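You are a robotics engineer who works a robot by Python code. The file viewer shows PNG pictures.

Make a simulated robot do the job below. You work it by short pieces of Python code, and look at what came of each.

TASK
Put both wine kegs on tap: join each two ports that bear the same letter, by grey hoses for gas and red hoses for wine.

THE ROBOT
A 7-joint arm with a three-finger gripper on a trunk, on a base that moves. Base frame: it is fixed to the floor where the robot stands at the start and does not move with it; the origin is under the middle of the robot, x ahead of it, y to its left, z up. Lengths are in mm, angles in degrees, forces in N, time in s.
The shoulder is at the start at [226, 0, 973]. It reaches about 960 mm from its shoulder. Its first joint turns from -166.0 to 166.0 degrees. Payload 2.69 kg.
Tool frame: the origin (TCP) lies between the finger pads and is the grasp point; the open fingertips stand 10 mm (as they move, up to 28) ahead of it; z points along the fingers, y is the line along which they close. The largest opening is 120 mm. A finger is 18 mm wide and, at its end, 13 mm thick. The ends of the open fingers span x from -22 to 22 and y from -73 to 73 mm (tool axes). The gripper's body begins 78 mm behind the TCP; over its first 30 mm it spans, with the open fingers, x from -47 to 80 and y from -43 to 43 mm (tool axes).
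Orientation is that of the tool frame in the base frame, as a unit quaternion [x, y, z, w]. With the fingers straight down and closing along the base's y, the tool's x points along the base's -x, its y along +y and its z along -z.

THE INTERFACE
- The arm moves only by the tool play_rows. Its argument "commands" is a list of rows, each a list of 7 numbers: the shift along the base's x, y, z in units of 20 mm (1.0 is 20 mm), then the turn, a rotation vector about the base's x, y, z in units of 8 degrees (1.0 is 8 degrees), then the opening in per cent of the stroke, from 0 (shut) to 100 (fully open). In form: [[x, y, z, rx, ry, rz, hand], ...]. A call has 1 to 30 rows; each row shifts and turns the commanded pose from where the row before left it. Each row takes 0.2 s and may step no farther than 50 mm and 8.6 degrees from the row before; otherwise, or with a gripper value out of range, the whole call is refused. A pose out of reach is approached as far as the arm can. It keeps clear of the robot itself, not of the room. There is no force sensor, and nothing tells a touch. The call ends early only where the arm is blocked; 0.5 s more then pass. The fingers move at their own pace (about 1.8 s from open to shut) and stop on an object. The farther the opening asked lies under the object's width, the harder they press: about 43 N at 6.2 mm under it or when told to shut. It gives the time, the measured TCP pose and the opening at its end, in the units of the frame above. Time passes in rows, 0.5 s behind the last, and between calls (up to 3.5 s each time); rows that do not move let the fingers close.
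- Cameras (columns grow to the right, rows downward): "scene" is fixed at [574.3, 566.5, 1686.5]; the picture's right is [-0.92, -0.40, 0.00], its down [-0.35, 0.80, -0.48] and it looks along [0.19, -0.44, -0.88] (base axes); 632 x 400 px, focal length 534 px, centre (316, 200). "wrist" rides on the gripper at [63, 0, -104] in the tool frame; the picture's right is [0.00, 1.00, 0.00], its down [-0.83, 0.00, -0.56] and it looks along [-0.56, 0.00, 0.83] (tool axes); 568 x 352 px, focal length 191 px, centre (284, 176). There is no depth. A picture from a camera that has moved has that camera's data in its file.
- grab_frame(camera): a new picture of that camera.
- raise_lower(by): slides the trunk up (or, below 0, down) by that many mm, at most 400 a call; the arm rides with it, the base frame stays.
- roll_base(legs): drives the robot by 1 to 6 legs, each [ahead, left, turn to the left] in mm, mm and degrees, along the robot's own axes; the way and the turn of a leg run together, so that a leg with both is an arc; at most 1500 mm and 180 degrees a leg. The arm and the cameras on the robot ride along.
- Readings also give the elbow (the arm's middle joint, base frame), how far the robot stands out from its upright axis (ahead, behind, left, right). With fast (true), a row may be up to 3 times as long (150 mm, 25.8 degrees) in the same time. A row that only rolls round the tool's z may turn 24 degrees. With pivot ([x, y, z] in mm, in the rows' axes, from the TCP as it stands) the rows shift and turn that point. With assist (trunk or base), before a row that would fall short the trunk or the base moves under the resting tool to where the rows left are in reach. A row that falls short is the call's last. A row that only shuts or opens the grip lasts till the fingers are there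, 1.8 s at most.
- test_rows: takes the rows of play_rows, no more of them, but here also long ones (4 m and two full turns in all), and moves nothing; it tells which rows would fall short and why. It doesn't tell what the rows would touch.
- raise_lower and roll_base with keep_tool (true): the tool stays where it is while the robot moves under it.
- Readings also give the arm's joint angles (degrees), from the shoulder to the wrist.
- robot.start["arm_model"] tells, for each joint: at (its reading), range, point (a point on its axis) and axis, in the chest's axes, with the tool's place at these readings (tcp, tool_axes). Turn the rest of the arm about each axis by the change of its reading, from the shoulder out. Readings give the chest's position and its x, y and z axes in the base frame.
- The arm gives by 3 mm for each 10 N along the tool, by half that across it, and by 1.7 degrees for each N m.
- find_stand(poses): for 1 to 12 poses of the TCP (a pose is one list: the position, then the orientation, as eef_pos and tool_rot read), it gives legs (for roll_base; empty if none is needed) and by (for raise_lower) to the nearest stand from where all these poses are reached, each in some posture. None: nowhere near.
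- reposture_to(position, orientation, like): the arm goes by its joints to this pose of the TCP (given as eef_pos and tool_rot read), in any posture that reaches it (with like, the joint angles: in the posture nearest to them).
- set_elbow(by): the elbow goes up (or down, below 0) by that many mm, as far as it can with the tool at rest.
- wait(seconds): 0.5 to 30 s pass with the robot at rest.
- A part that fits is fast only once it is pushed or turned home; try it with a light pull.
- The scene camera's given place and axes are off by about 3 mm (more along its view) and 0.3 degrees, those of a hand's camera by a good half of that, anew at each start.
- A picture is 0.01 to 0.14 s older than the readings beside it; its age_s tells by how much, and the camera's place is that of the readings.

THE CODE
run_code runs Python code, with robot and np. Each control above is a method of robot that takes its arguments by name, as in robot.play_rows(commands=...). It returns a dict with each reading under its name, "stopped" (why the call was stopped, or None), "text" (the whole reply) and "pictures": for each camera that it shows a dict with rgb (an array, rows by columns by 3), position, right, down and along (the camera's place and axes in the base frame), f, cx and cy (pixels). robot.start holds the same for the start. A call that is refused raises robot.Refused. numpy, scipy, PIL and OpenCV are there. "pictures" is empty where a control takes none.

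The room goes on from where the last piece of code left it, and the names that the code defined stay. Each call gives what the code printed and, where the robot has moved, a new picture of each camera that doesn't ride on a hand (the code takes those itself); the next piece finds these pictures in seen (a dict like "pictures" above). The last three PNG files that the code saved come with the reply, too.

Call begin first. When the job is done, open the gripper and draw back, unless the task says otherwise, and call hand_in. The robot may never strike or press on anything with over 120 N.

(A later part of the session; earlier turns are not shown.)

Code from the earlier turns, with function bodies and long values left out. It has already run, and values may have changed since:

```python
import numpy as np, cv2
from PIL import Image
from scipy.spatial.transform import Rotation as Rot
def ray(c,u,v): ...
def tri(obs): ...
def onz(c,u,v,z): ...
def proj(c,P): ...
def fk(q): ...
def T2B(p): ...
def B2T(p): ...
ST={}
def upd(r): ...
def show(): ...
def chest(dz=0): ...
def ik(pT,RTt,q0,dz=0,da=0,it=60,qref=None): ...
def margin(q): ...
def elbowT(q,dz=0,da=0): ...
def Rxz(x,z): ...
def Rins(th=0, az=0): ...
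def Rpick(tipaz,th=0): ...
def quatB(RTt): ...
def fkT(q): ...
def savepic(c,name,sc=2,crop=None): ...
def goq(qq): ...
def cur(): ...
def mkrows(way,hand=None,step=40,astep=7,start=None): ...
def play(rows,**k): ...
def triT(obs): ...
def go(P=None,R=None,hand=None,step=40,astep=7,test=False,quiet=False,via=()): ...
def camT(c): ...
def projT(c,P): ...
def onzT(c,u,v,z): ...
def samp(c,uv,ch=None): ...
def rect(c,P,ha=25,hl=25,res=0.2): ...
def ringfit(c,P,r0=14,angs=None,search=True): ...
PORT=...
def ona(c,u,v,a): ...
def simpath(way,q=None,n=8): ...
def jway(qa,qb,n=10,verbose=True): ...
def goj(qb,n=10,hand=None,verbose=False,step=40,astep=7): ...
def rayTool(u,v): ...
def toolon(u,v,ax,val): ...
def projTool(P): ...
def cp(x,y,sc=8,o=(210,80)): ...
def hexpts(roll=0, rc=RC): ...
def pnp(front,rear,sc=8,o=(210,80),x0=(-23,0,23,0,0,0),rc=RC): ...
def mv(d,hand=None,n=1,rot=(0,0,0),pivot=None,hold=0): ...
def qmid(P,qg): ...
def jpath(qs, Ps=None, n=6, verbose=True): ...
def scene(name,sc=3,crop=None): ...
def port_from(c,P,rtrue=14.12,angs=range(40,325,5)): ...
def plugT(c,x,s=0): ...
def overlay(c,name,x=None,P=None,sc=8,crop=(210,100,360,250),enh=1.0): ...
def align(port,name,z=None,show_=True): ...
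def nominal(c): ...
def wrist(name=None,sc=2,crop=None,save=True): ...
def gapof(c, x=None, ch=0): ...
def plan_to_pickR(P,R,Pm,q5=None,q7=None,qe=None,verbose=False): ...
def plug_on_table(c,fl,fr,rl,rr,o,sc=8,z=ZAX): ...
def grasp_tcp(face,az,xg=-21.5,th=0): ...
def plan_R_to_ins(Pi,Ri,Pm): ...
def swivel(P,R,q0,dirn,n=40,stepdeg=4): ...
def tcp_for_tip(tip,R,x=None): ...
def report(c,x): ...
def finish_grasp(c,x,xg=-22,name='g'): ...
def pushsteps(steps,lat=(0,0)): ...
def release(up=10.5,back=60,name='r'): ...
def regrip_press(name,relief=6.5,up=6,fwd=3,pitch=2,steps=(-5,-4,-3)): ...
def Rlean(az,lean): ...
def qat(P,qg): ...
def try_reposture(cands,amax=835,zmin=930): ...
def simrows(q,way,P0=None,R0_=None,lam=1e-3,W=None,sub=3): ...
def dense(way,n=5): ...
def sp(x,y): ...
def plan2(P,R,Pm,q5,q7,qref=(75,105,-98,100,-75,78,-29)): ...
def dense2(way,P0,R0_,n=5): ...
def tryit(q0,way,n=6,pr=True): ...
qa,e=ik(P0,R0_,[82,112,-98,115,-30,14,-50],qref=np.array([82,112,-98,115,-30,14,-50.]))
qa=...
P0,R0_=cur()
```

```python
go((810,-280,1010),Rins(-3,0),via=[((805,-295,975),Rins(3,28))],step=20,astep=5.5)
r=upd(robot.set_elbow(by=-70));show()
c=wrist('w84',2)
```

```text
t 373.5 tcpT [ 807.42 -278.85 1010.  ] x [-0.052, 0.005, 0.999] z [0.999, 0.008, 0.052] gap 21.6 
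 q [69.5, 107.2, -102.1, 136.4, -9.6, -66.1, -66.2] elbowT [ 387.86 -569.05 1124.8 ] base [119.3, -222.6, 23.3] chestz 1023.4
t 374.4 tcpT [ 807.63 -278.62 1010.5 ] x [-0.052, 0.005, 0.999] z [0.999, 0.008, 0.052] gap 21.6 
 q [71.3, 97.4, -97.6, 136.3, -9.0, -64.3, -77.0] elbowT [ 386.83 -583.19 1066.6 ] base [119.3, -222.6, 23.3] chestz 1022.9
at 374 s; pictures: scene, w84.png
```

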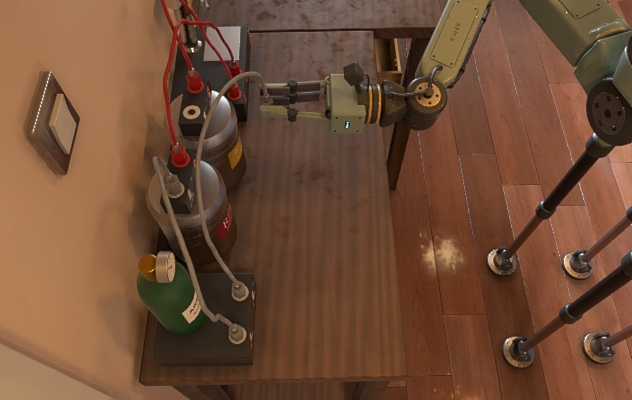

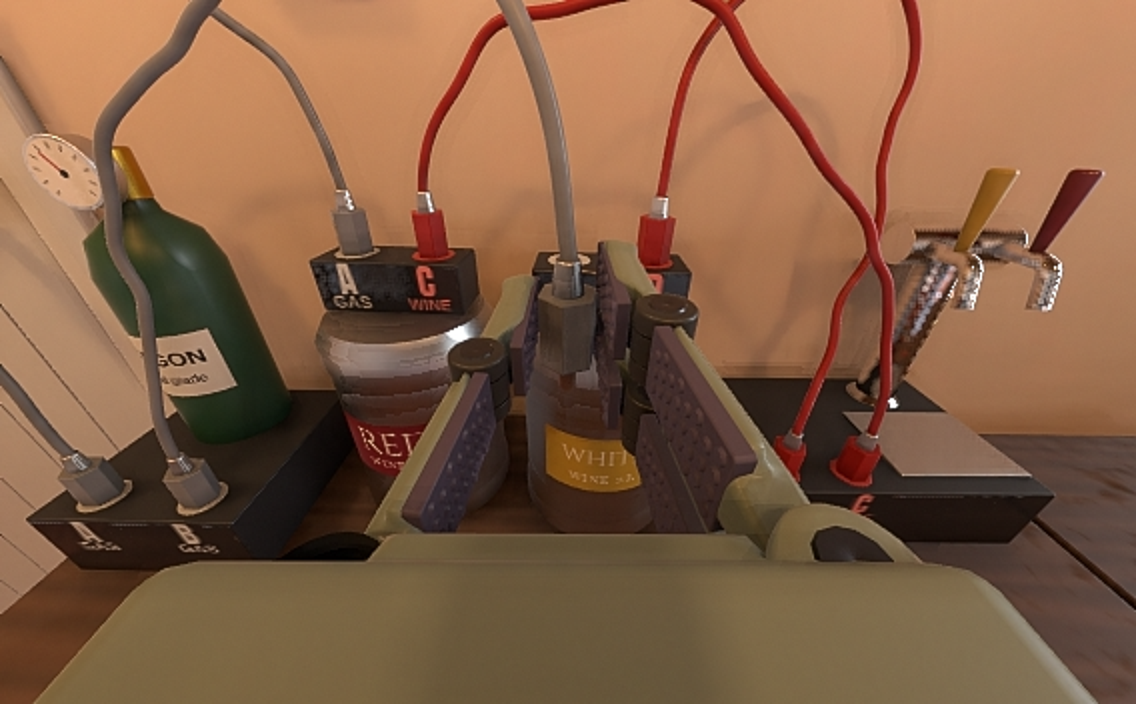

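```python
R=Rins(0,0)
P=tcp_for_tip(np.array(PORT['kB'])+[0,0,14],R);print(P)
go(P,R,step=15,via=[((830,P[1],P[2]+10),R),(P+[-40,0,10],R)],test=True)
d=align(PORT['kB'],'a85')
wrist('w85',2);
```

```text
[ 931.84 -278.2  1042.94]
t 377.2 tcpT [ 932.33 -278.97 1043.9 ] x [-0.002, -0.001, 1.0] z [1.0, -0.0, 0.002] gap 21.6 
 q [58.7, 100.7, -94.0, 113.0, 2.2, -52.7, -80.0] elbowT [ 454.04 -542.52 1087.4 ] base [119.3, -222.6, 23.3] chestz 1023.0
ring on z [ 950.1  -278.91  990.  ] r 13.97 n 57 sd 0.19 -> by size [ 951.45 -278.91  988.71]
tip [ 952.86 -278.52 1004.99] axis [-0.   -0.01  1.  ] port-tip [ -2.75  -0.38 -14.99]
at 377 s; pictures: scene, a85.png, w85.png
```

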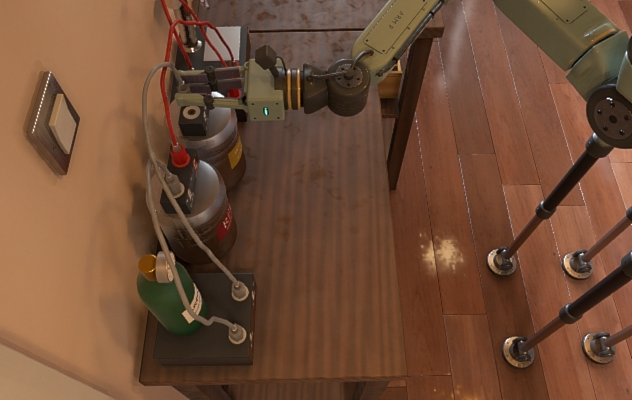

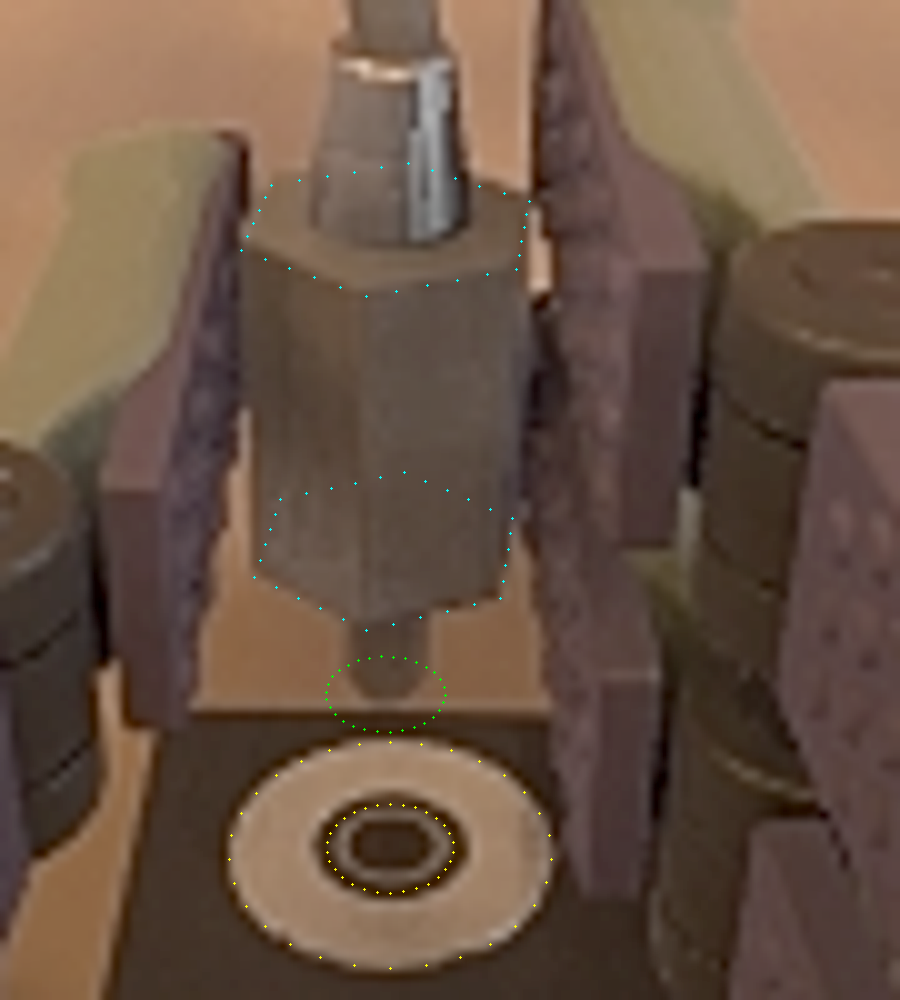

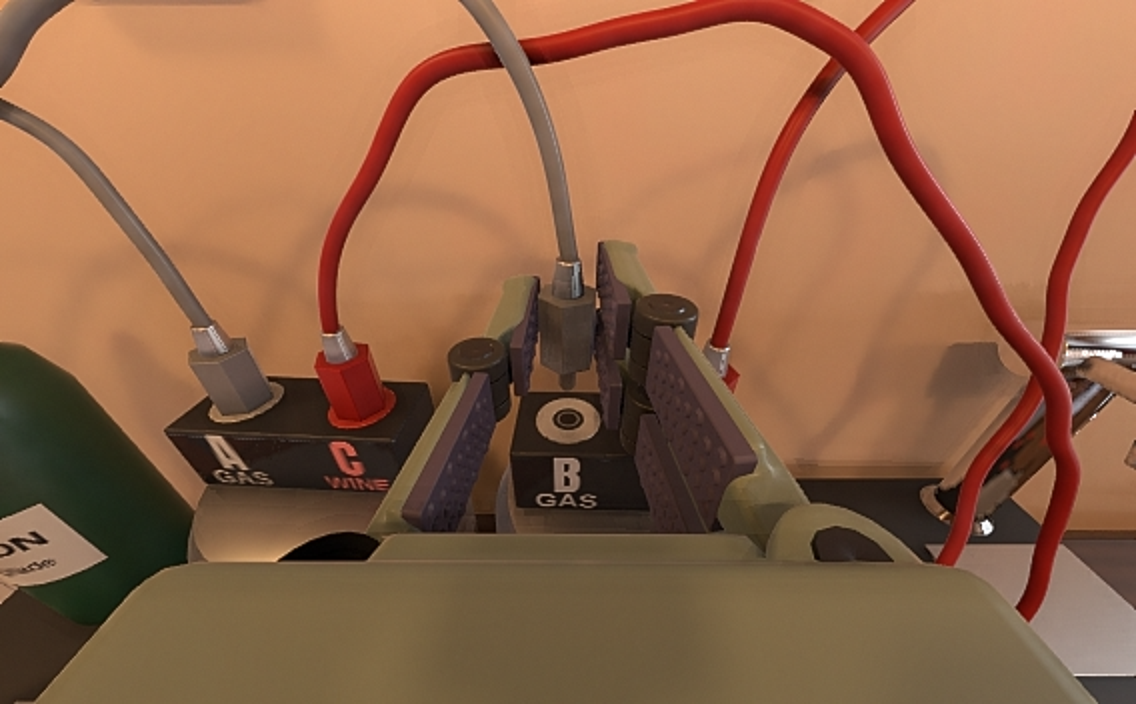

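```python
mv((-1.6,-0.4,-11.5),n=4,hold=2)
d=align(PORT['kB'],'a86')
```

```text
asked [ -1.6  -0.4 -11.5] got [ -0.3   -0.41 -12.2 ] tcp [ 932.03 -279.38 1031.7 ] x [-0.0, -0.001, 1.0] z [1.0, 0.0, 0.0] gap 21.6 chestz 1023.0
ring on z [ 951.81 -278.89  990.  ] r 14.21 n 43 sd 0.19 -> by size [ 950.98 -278.9   990.7 ]
tip [ 952.51 -278.92  992.77] axis [ 0.   -0.01  1.  ] port-tip [-0.7   0.03 -2.77]
at 379 s; pictures: scene, a86.png
```

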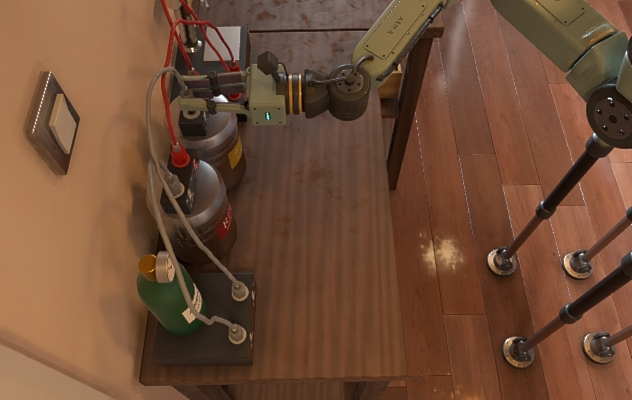

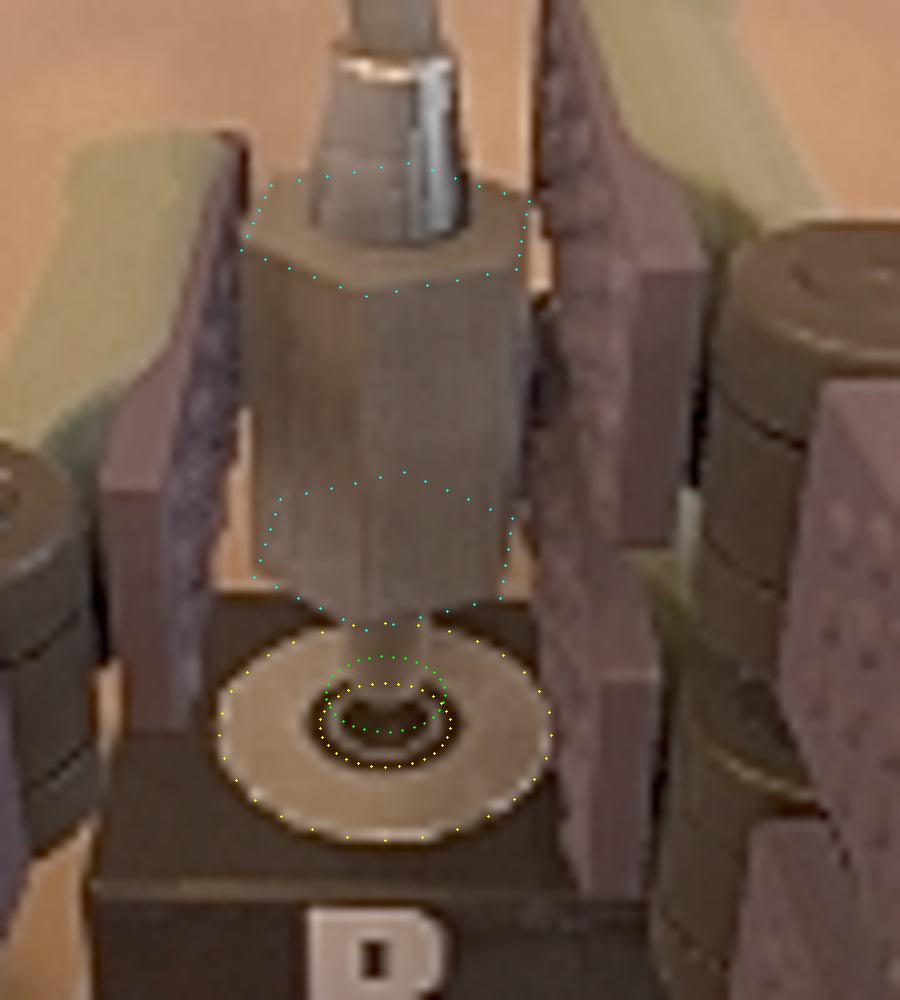

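```python
mv((-0.3,0,-7.5),n=4,hold=2)
c=wrist('i87',10,(245,125,335,225));print(gapof(c))
```

```text
asked [-0.3  0.  -7.5] got [-1.9   0.42 -6.6 ] tcp [ 930.14 -278.96 1025.1 ] x [-0.006, -0.002, 1.0] z [1.0, 0.002, 0.006] gap 21.6 chestz 1023.0
[11.8 12.5 12.1 12.4 11.8]
at 380 s; pictures: scene, i87.png
```

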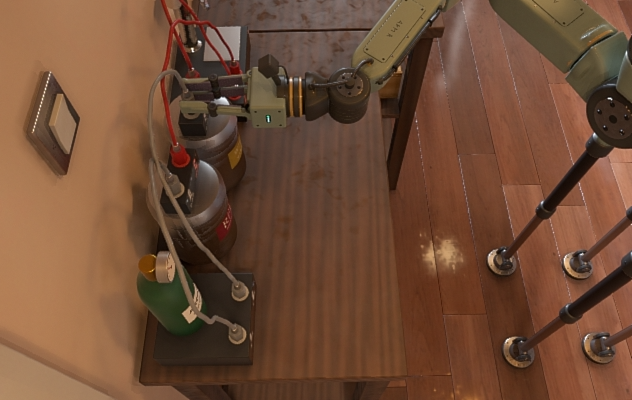

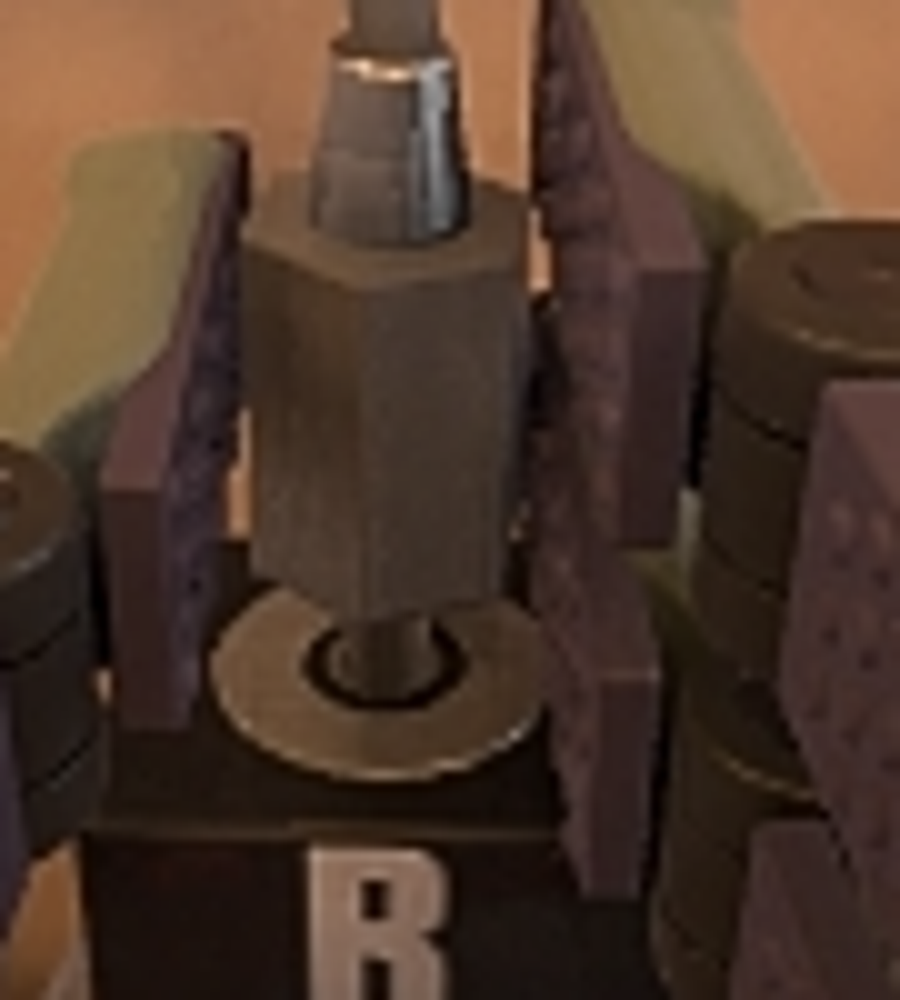

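```python
pushsteps((-4,-4,-4,-4),lat=(0.6,0))
c=wrist('i88',10,(245,125,335,225))
```

```text
asked [ 0.6  0.  -4. ] got [ 2.68  0.1  -2.5 ] tcp [ 932.82 -278.86 1022.6 ] x [-0.009, -0.002, 1.0] z [1.0, 0.0, 0.009] gap 21.6 chestz 1023.0
   gap [ 9.8  9.6 20.5  9.7  9.7]
asked [ 0.  0. -4.] got [-0.22 -0.01 -3.7 ] tcp [ 932.6  -278.87 1018.9 ] x [-0.012, -0.002, 1.0] z [1.0, -0.002, 0.012] gap 21.6 chestz 1023.1
   gap [ 6.6  6.5  6.1 23.1  6.5]
asked [ 0.  0. -4.] got [-2.14  0.86 -0.6 ] tcp [ 930.46 -278.01 1018.3 ] x [-0.014, 0.0, 1.0] z [1.0, -0.001, 0.014] gap 21.6 chestz 1022.4
   gap [ 4.8  5.5  5.2 22.   5.6]
asked [ 0.  0. -4.] got [ 1.1  -1.93 -5.2 ] tcp [ 931.56 -279.93 1013.1 ] x [-0.016, -0.001, 1.0] z [1.0, -0.0, 0.016] gap 21.6 chestz 1022.3
   gap [ 1.   1.5 20.6 17.7  1. ]
at 383 s; pictures: scene, i88.png
```

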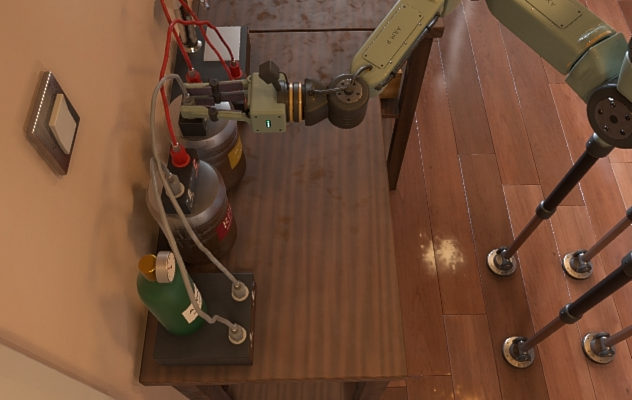

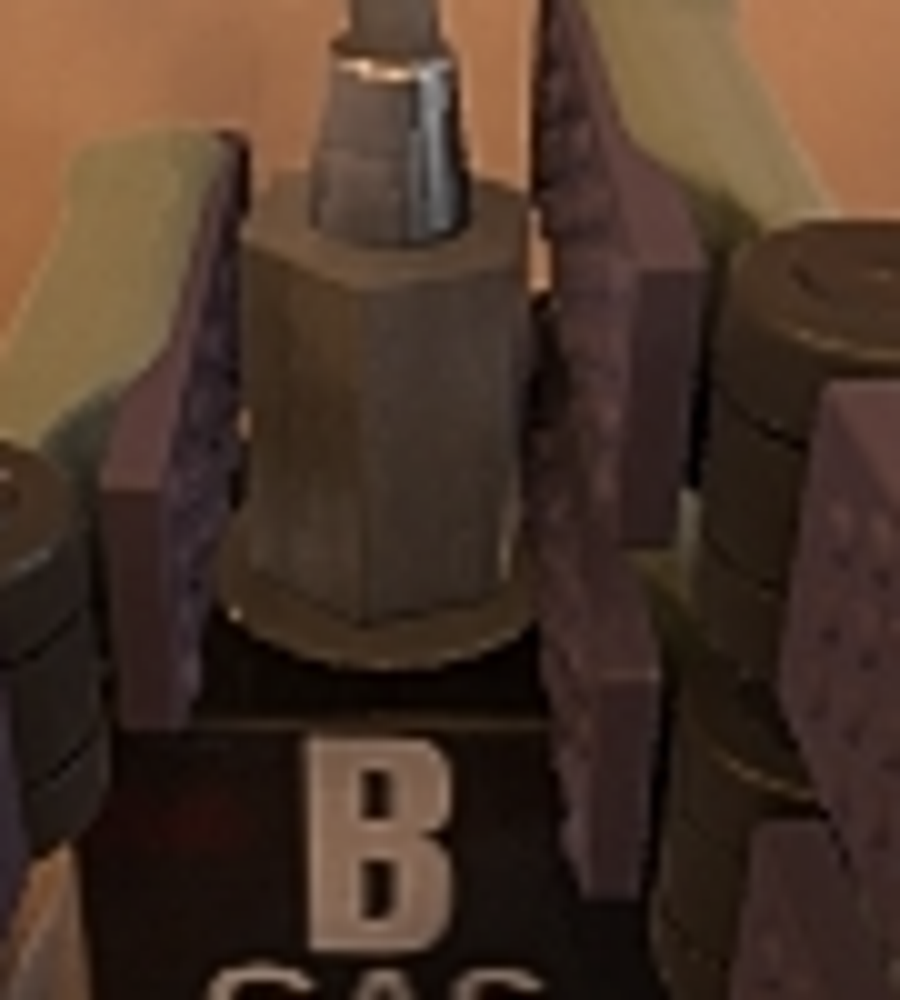

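```python
regrip_press('p89',relief=4,up=5,fwd=3,pitch=2,steps=(-5,-4,-3))
```

```text
asked [0. 0. 4.] got [ 0.31 -0.03  0.1 ] tcp [ 931.88 -279.97 1013.2 ] x [-0.004, -0.0, 1.0] z [1.0, -0.003, 0.004] gap 21.6 chestz 1022.1
asked [0. 0. 0.] got [0.55 0.74 0.2 ] tcp [ 932.43 -279.23 1013.4 ] x [-0.006, -0.0, 1.0] z [1.0, 0.0, 0.006] gap 32.2 chestz 1022.2
asked [3. 0. 5.] got [3.12 1.55 4.  ] tcp [ 935.55 -277.68 1017.4 ] x [0.029, -0.0, 1.0] z [1.0, -0.001, -0.029] gap 32.2 chestz 1022.2
asked [0. 0. 0.] got [ 0.14 -0.17  0.  ] tcp [ 935.69 -277.85 1017.4 ] x [0.029, 0.001, 1.0] z [1.0, -0.003, -0.029] gap 21.2 chestz 1022.2
asked [ 0.  0. -5.] got [-0.49 -0.11 -0.4 ] tcp [ 935.2  -277.96 1017.  ] x [0.016, 0.001, 1.0] z [1.0, -0.0, -0.016] gap 21.2 chestz 1022.4
asked [ 0.  0. -4.] got [-0.76 -1.19 -0.4 ] tcp [ 934.44 -279.15 1016.6 ] x [0.012, 0.002, 1.0] z [1.0, 0.0, -0.012] gap 21.2 chestz 1022.5
asked [ 0.  0. -3.] got [0. 0. 0.] tcp [ 934.44 -279.15 1016.6 ] x [0.011, 0.002, 1.0] z [1.0, -0.003, -0.011] gap 21.2 chestz 1024.0
at 389 s; pictures: scene, p89.png
```

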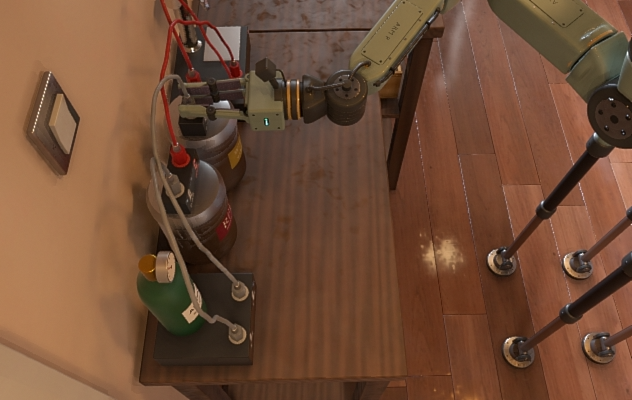

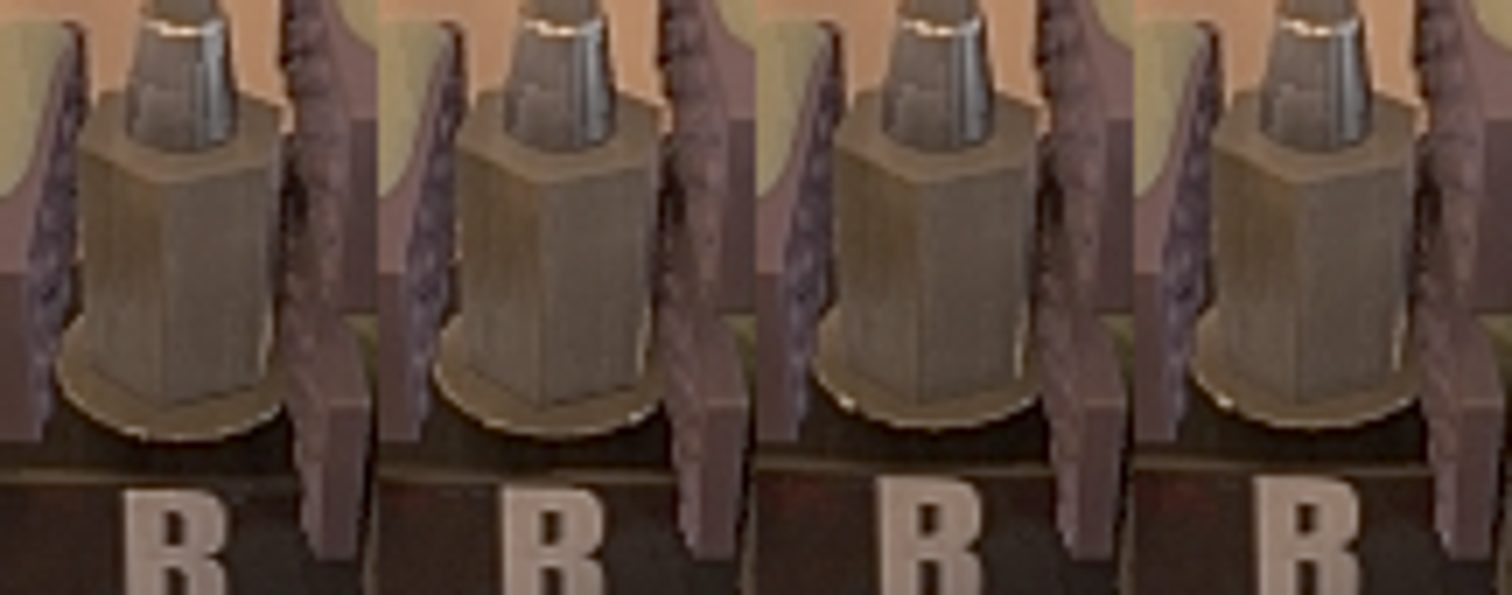

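```python
release(up=10.6,name='r9')
show()
wrist('w90',2);
```

```text
asked [ 0.   0.  10.6] got [ 0.5  -0.12  0.2 ] tcp [ 934.94 -279.27 1016.8 ] x [0.026, -0.001, 1.0] z [1.0, 0.0, -0.026] gap 21.2 chestz 1022.7
asked [0.  0.  1.8] got [-0.27  1.33  0.3 ] tcp [ 934.66 -277.94 1017.1 ] x [0.034, -0.002, 0.999] z [0.999, 0.002, -0.034] gap 21.2 chestz 1022.8
asked [ 0.  0. -2.] got [-0.13 -0.05  0.  ] tcp [ 934.53 -277.99 1017.1 ] x [0.029, -0.002, 1.0] z [1.0, 0.003, -0.029] gap 21.2 chestz 1023.1
asked [0. 0. 0.] got [-0.82 -0.84 -1.5 ] tcp [ 933.71 -278.82 1015.6 ] x [0.034, -0.002, 0.999] z [0.999, 0.002, -0.034] gap 36.1 chestz 1023.0
asked [-60.   0.   2.] got [-58.4    0.03   2.7 ] tcp [ 875.31 -278.79 1018.3 ] x [0.034, -0.002, 0.999] z [0.999, 0.002, -0.034] gap 36.1 chestz 1025.2
t 393.1 tcpT [ 875.31 -278.79 1018.3 ] x [0.034, -0.002, 0.999] z [0.999, 0.002, -0.034] gap 36.1 
 q [64.7, 100.1, -95.2, 124.4, 1.6, -57.9, -79.4] elbowT [ 420.34 -561.61 1086.1 ] base [119.3, -222.6, 23.3] chestz 1025.2
at 393 s; pictures: scene, r9a.png, w90.png
```

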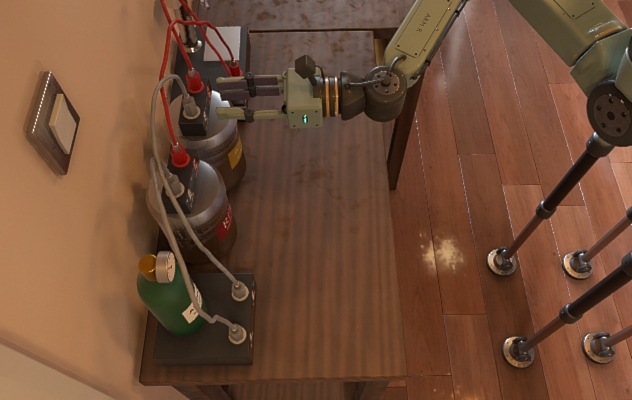

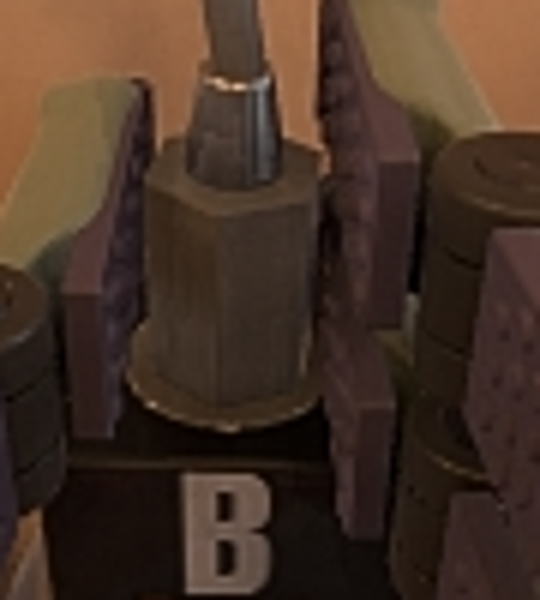

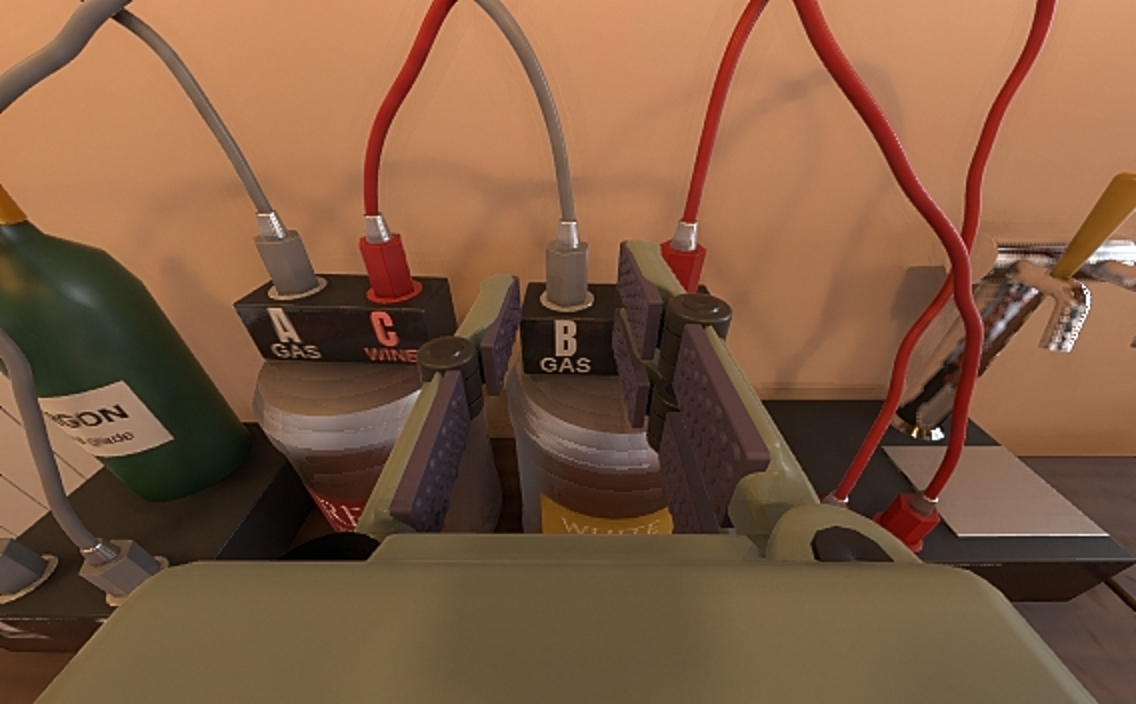

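```python
go((790,-270,1020),Rins(0,0),step=20,test=True,quiet=True)
mv((0,0,0),hand=100,hold=1)
go((775,-255,1030),Rins(-14,0),step=15,astep=5,test=True)
c=wrist('w91',3)
scene('s91',3,(120,0,330,380));
```

```text
asked [0. 0. 0.] got [0.08 0.18 0.  ] tcp [ 788.79 -269.09 1018.4 ] x [-0.002, -0.001, 1.0] z [1.0, -0.003, 0.002] gap 119.6 chestz 1025.2
t 397.2 tcpT [ 775.97 -255.47 1031.4 ] x [-0.245, 0.001, 0.969] z [0.969, -0.005, 0.245] gap 119.6 
 q [69.0, 93.1, -101.0, 140.7, -24.3, -74.5, -75.8] elbowT [ 398.47 -578.59 1039.9 ] base [119.3, -222.6, 23.3] chestz 1022.1
at 397 s; pictures: scene, w91.png, s91.png
```

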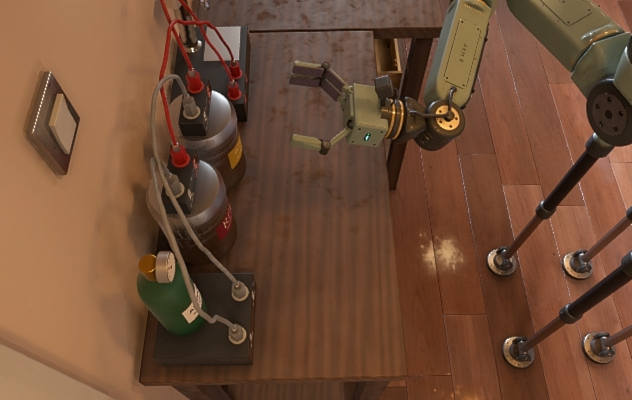

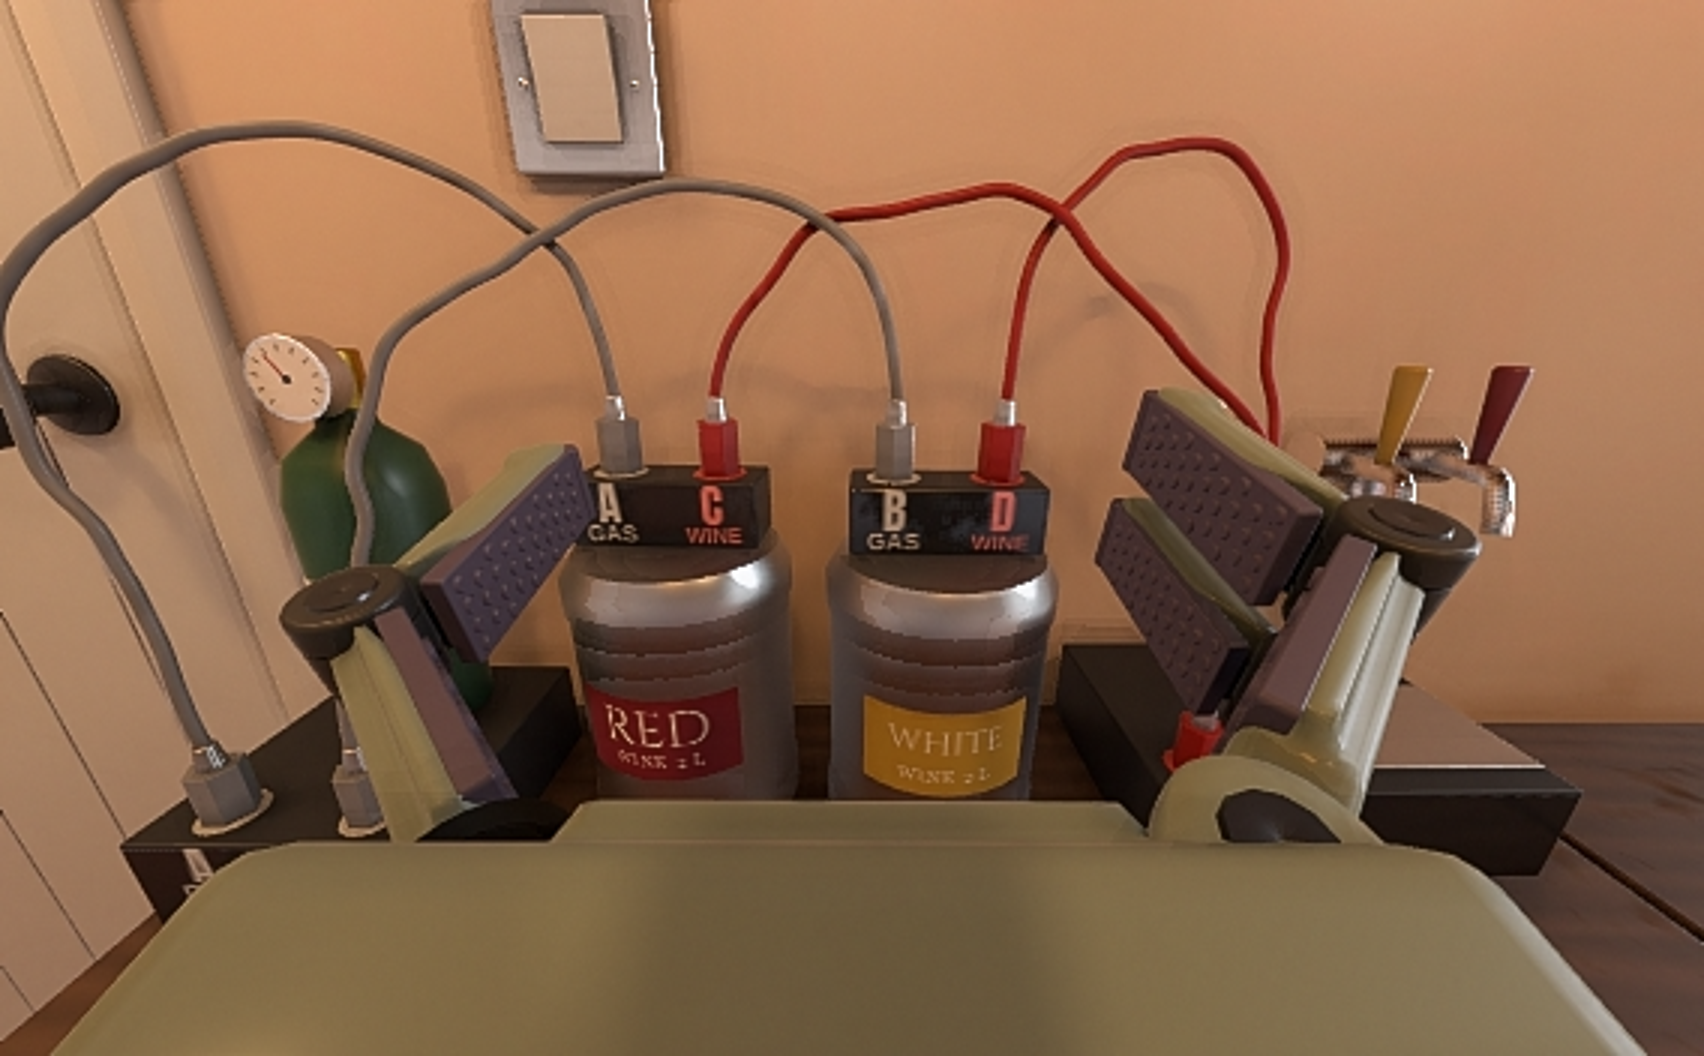

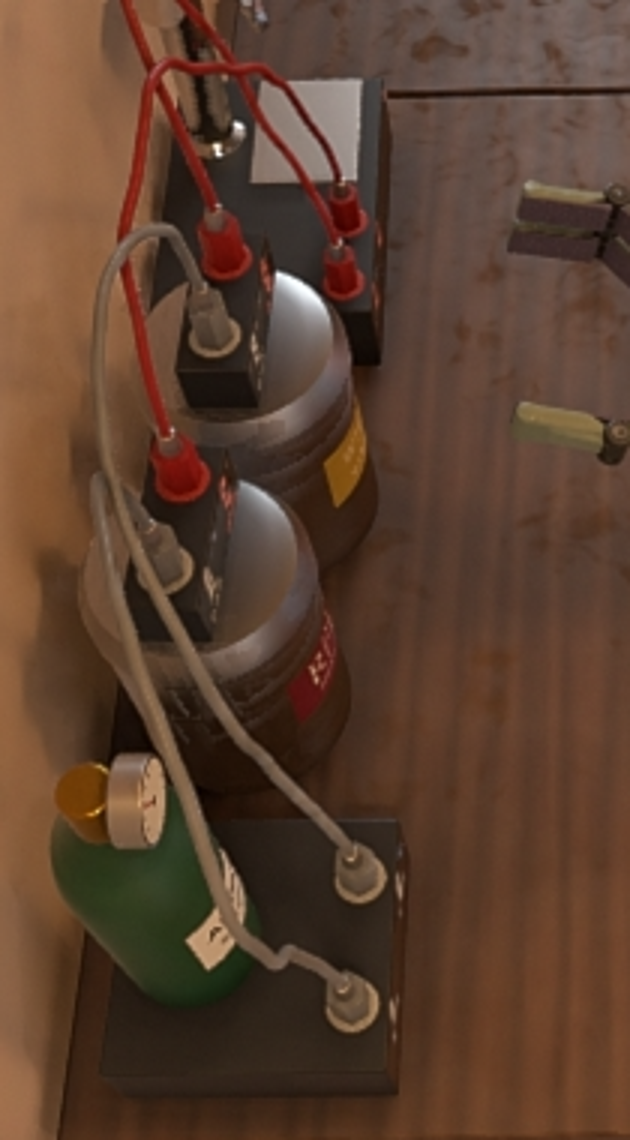

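```python
go((770,-300,935),Rins(5,-8),step=20,astep=5,test=True)
r=upd(robot.wait(seconds=5))
c=wrist('w92',3)
a=robot.start['pictures']['scene']['rgb'];b=robot.grab_frame(camera='scene')['pictures']['scene']['rgb']
Image.fromarray(np.hstack([a[:, 0:420],b[:,0:420]])).resize((1680,800),Image.BICUBIC).save('cmp.png')
```

```text
t 398.8 tcpT [ 768.87 -303.32  935.8 ] x [0.089, -0.012, 0.996] z [0.987, -0.133, -0.09] gap 119.6 
 q [72.3, 93.1, -104.7, 141.7, -7.2, -75.9, -79.3] elbowT [ 377.98 -588.18 1036.6 ] base [119.3, -222.6, 23.3] chestz 1022.0
at 404 s; pictures: scene, w92.png, cmp.png
```

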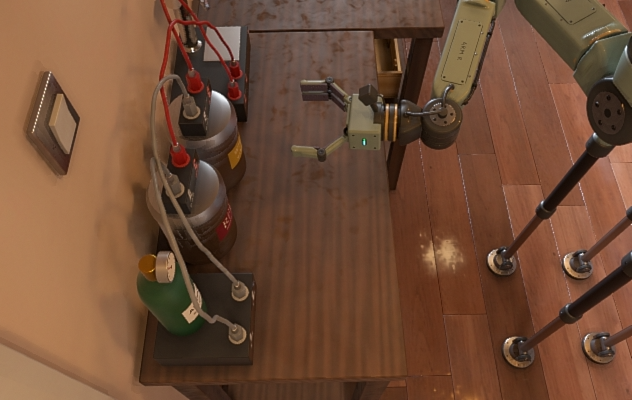

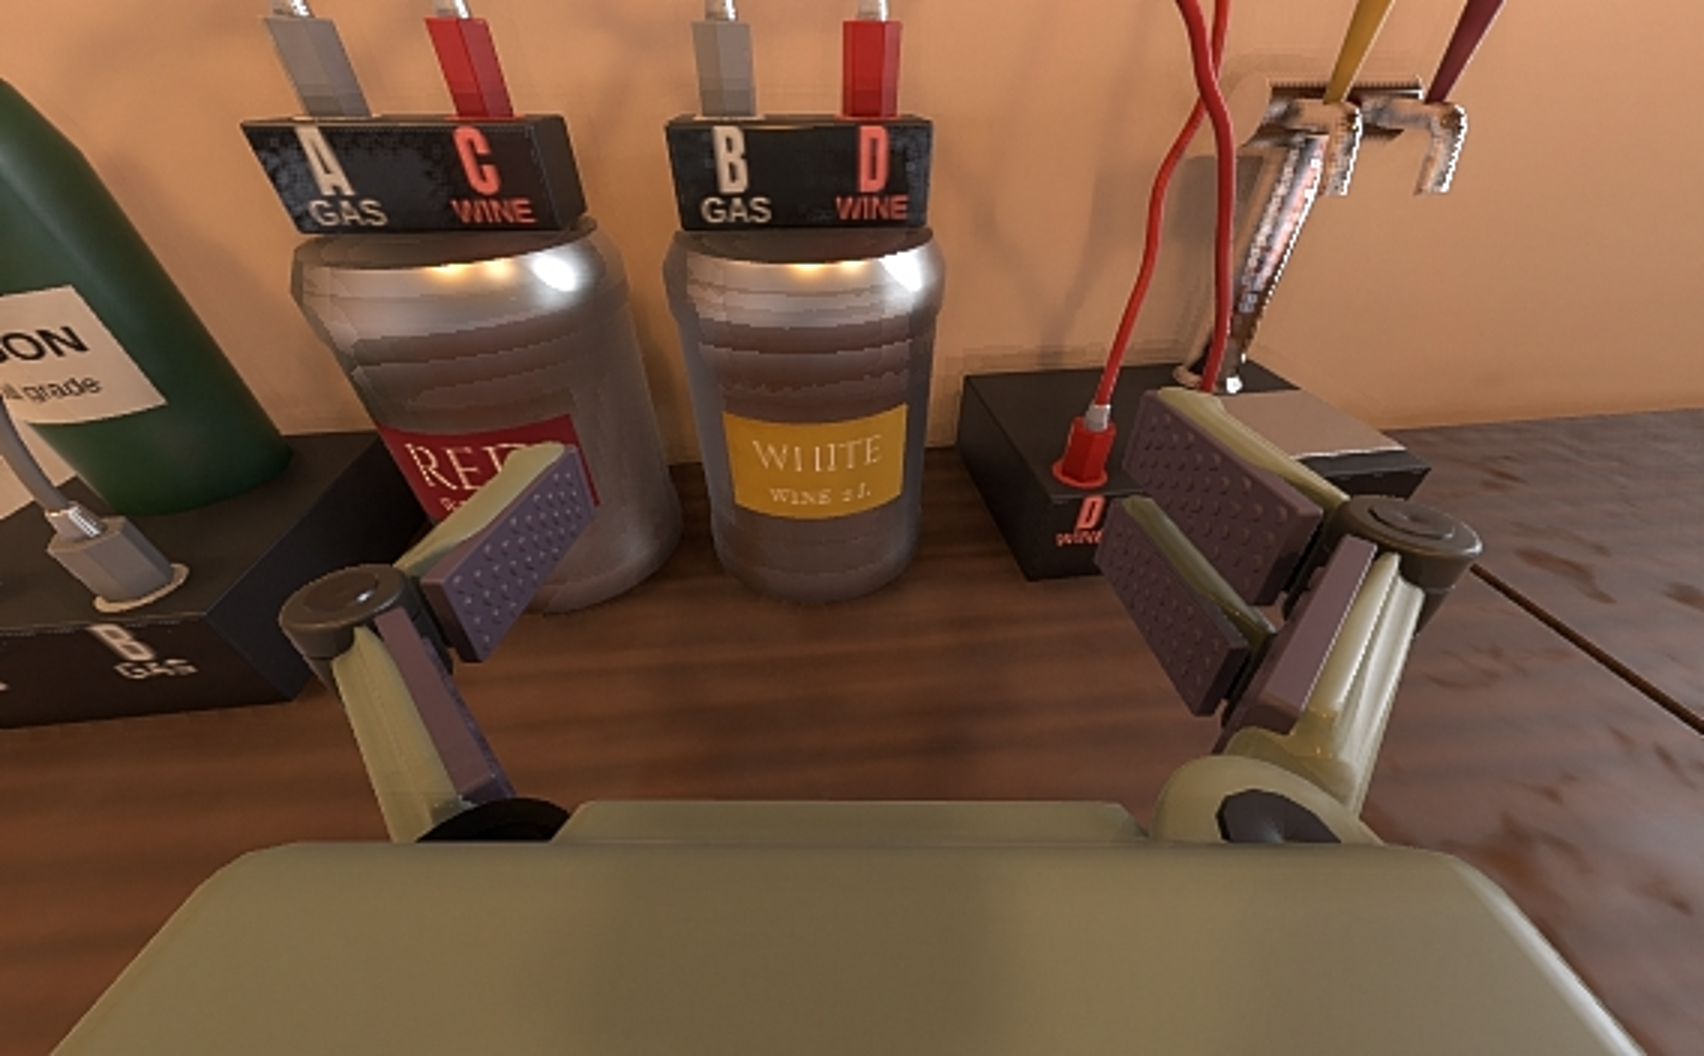

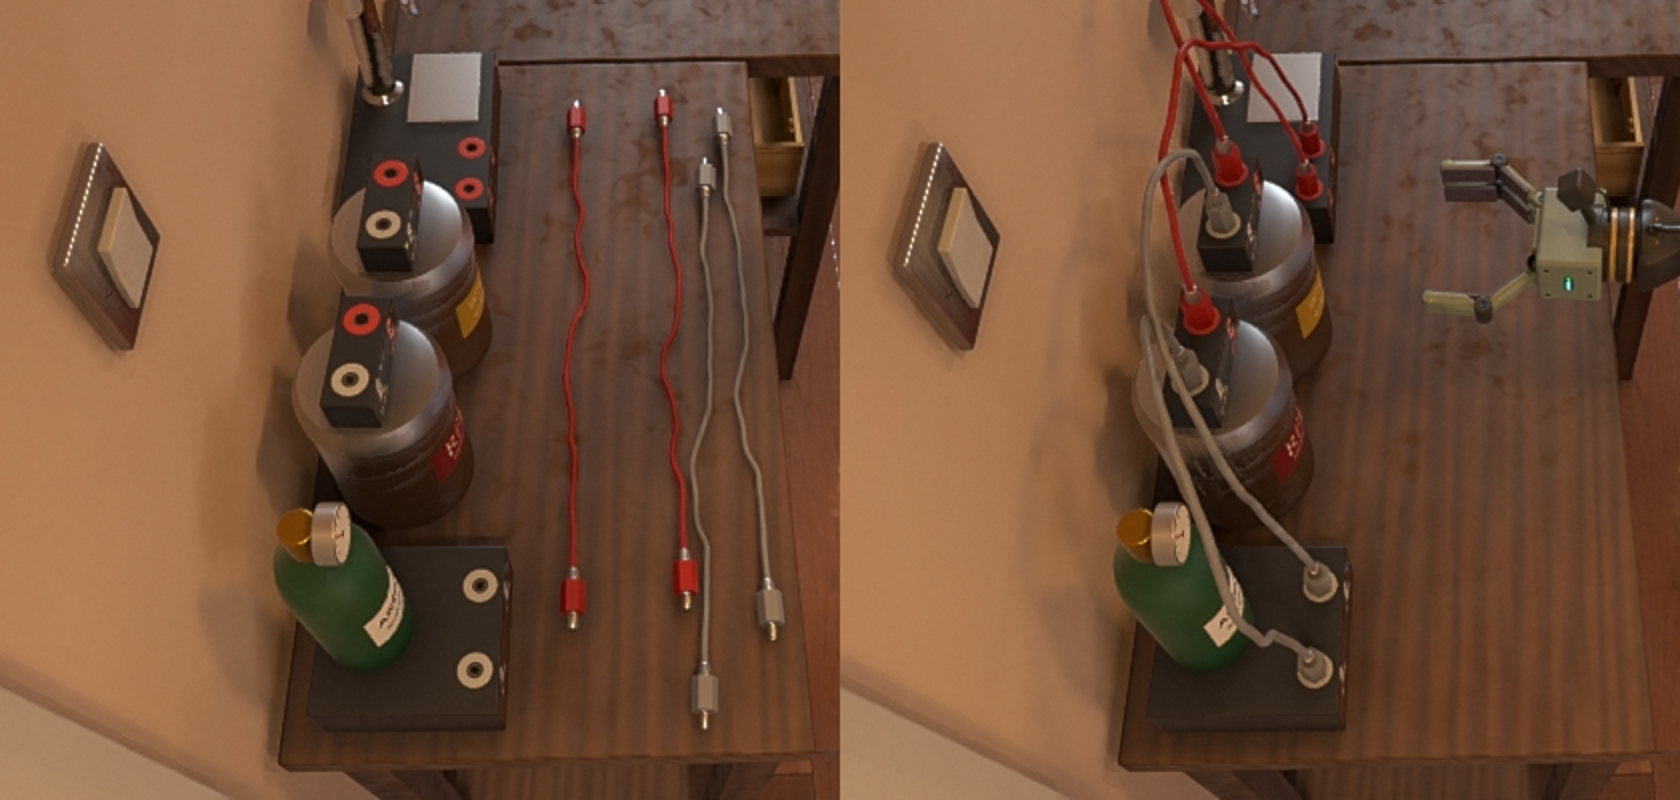

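```python
go((735,-400,960),Rins(12,-5),step=20,astep=5,test=True)
c=wrist('w93',3)
```

```text
t 405.3 tcpT [ 736.25 -397.99  958.4 ] x [0.203, -0.017, 0.979] z [0.975, -0.086, -0.204] gap 119.6 
 q [94.7, 103.6, -98.3, 143.3, 4.0, -49.9, -79.2] elbowT [ 242.69 -603.45 1103.9 ] base [119.3, -222.6, 23.3] chestz 1024.5
at 405 s; pictures: scene, w93.png
```

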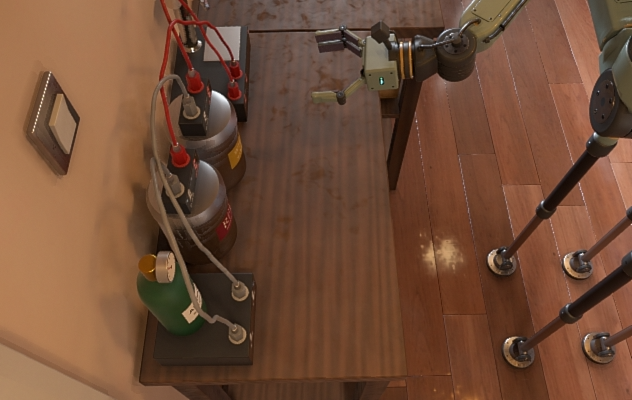

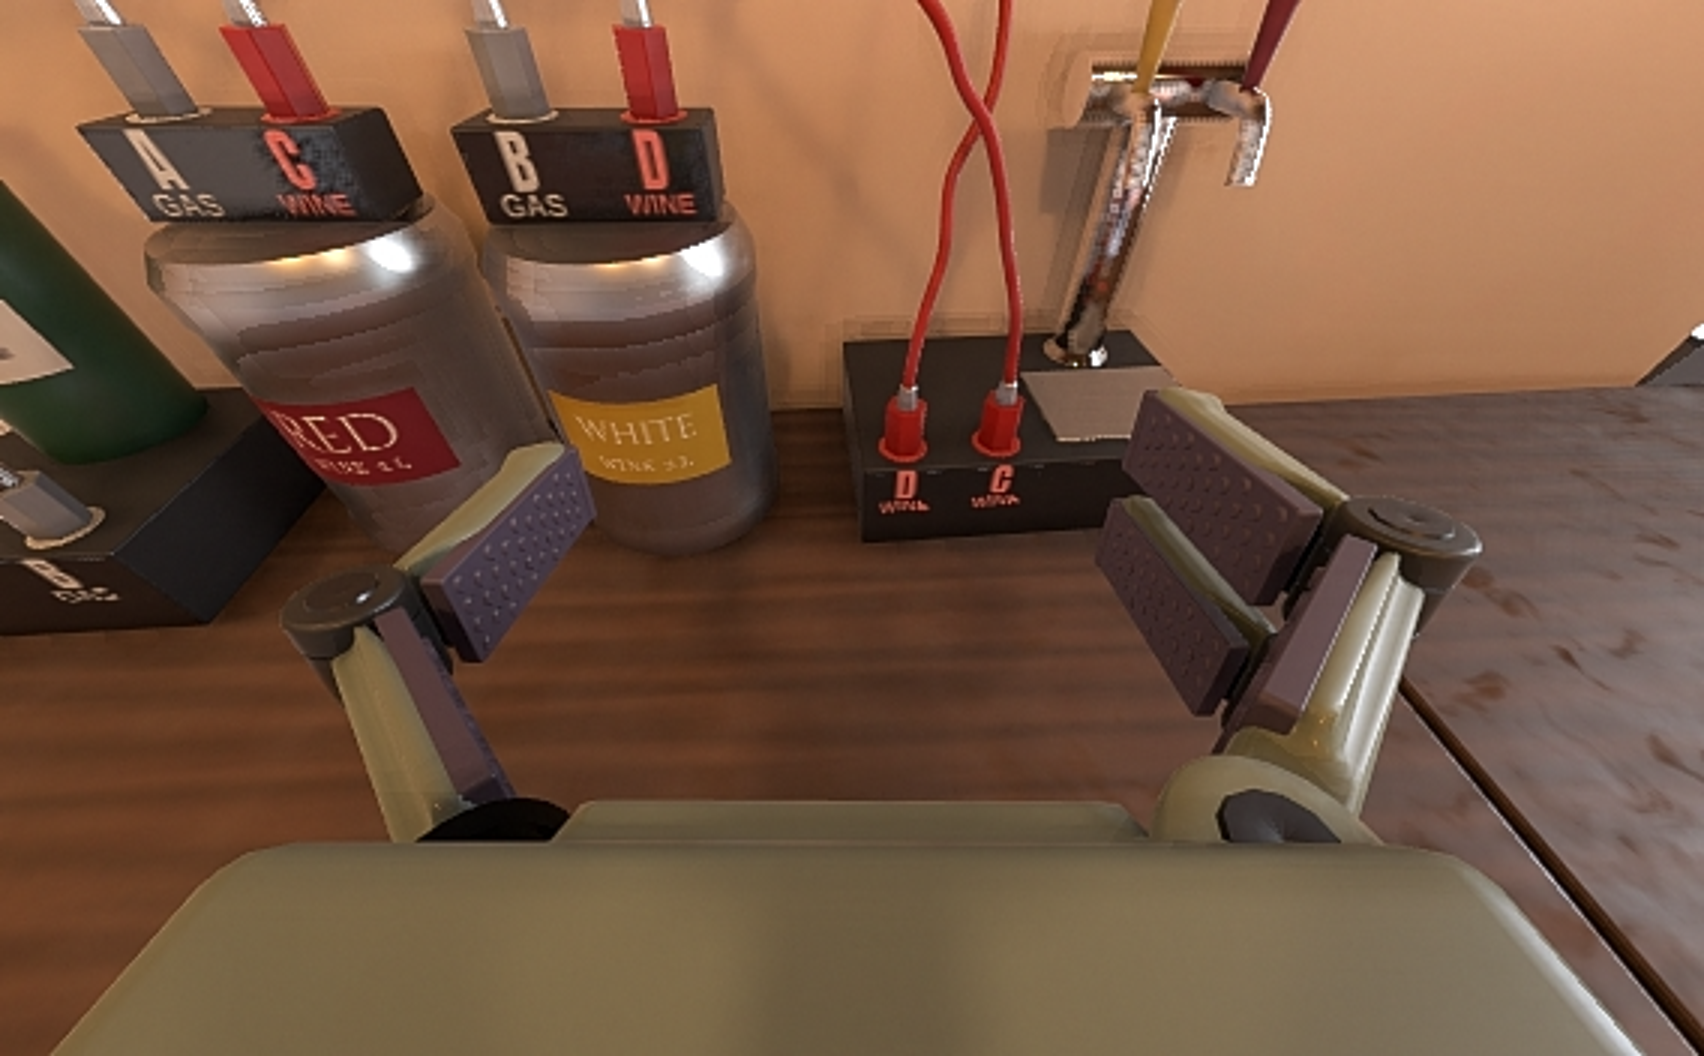

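Request:
hand_in()

```text
Handed in.
```

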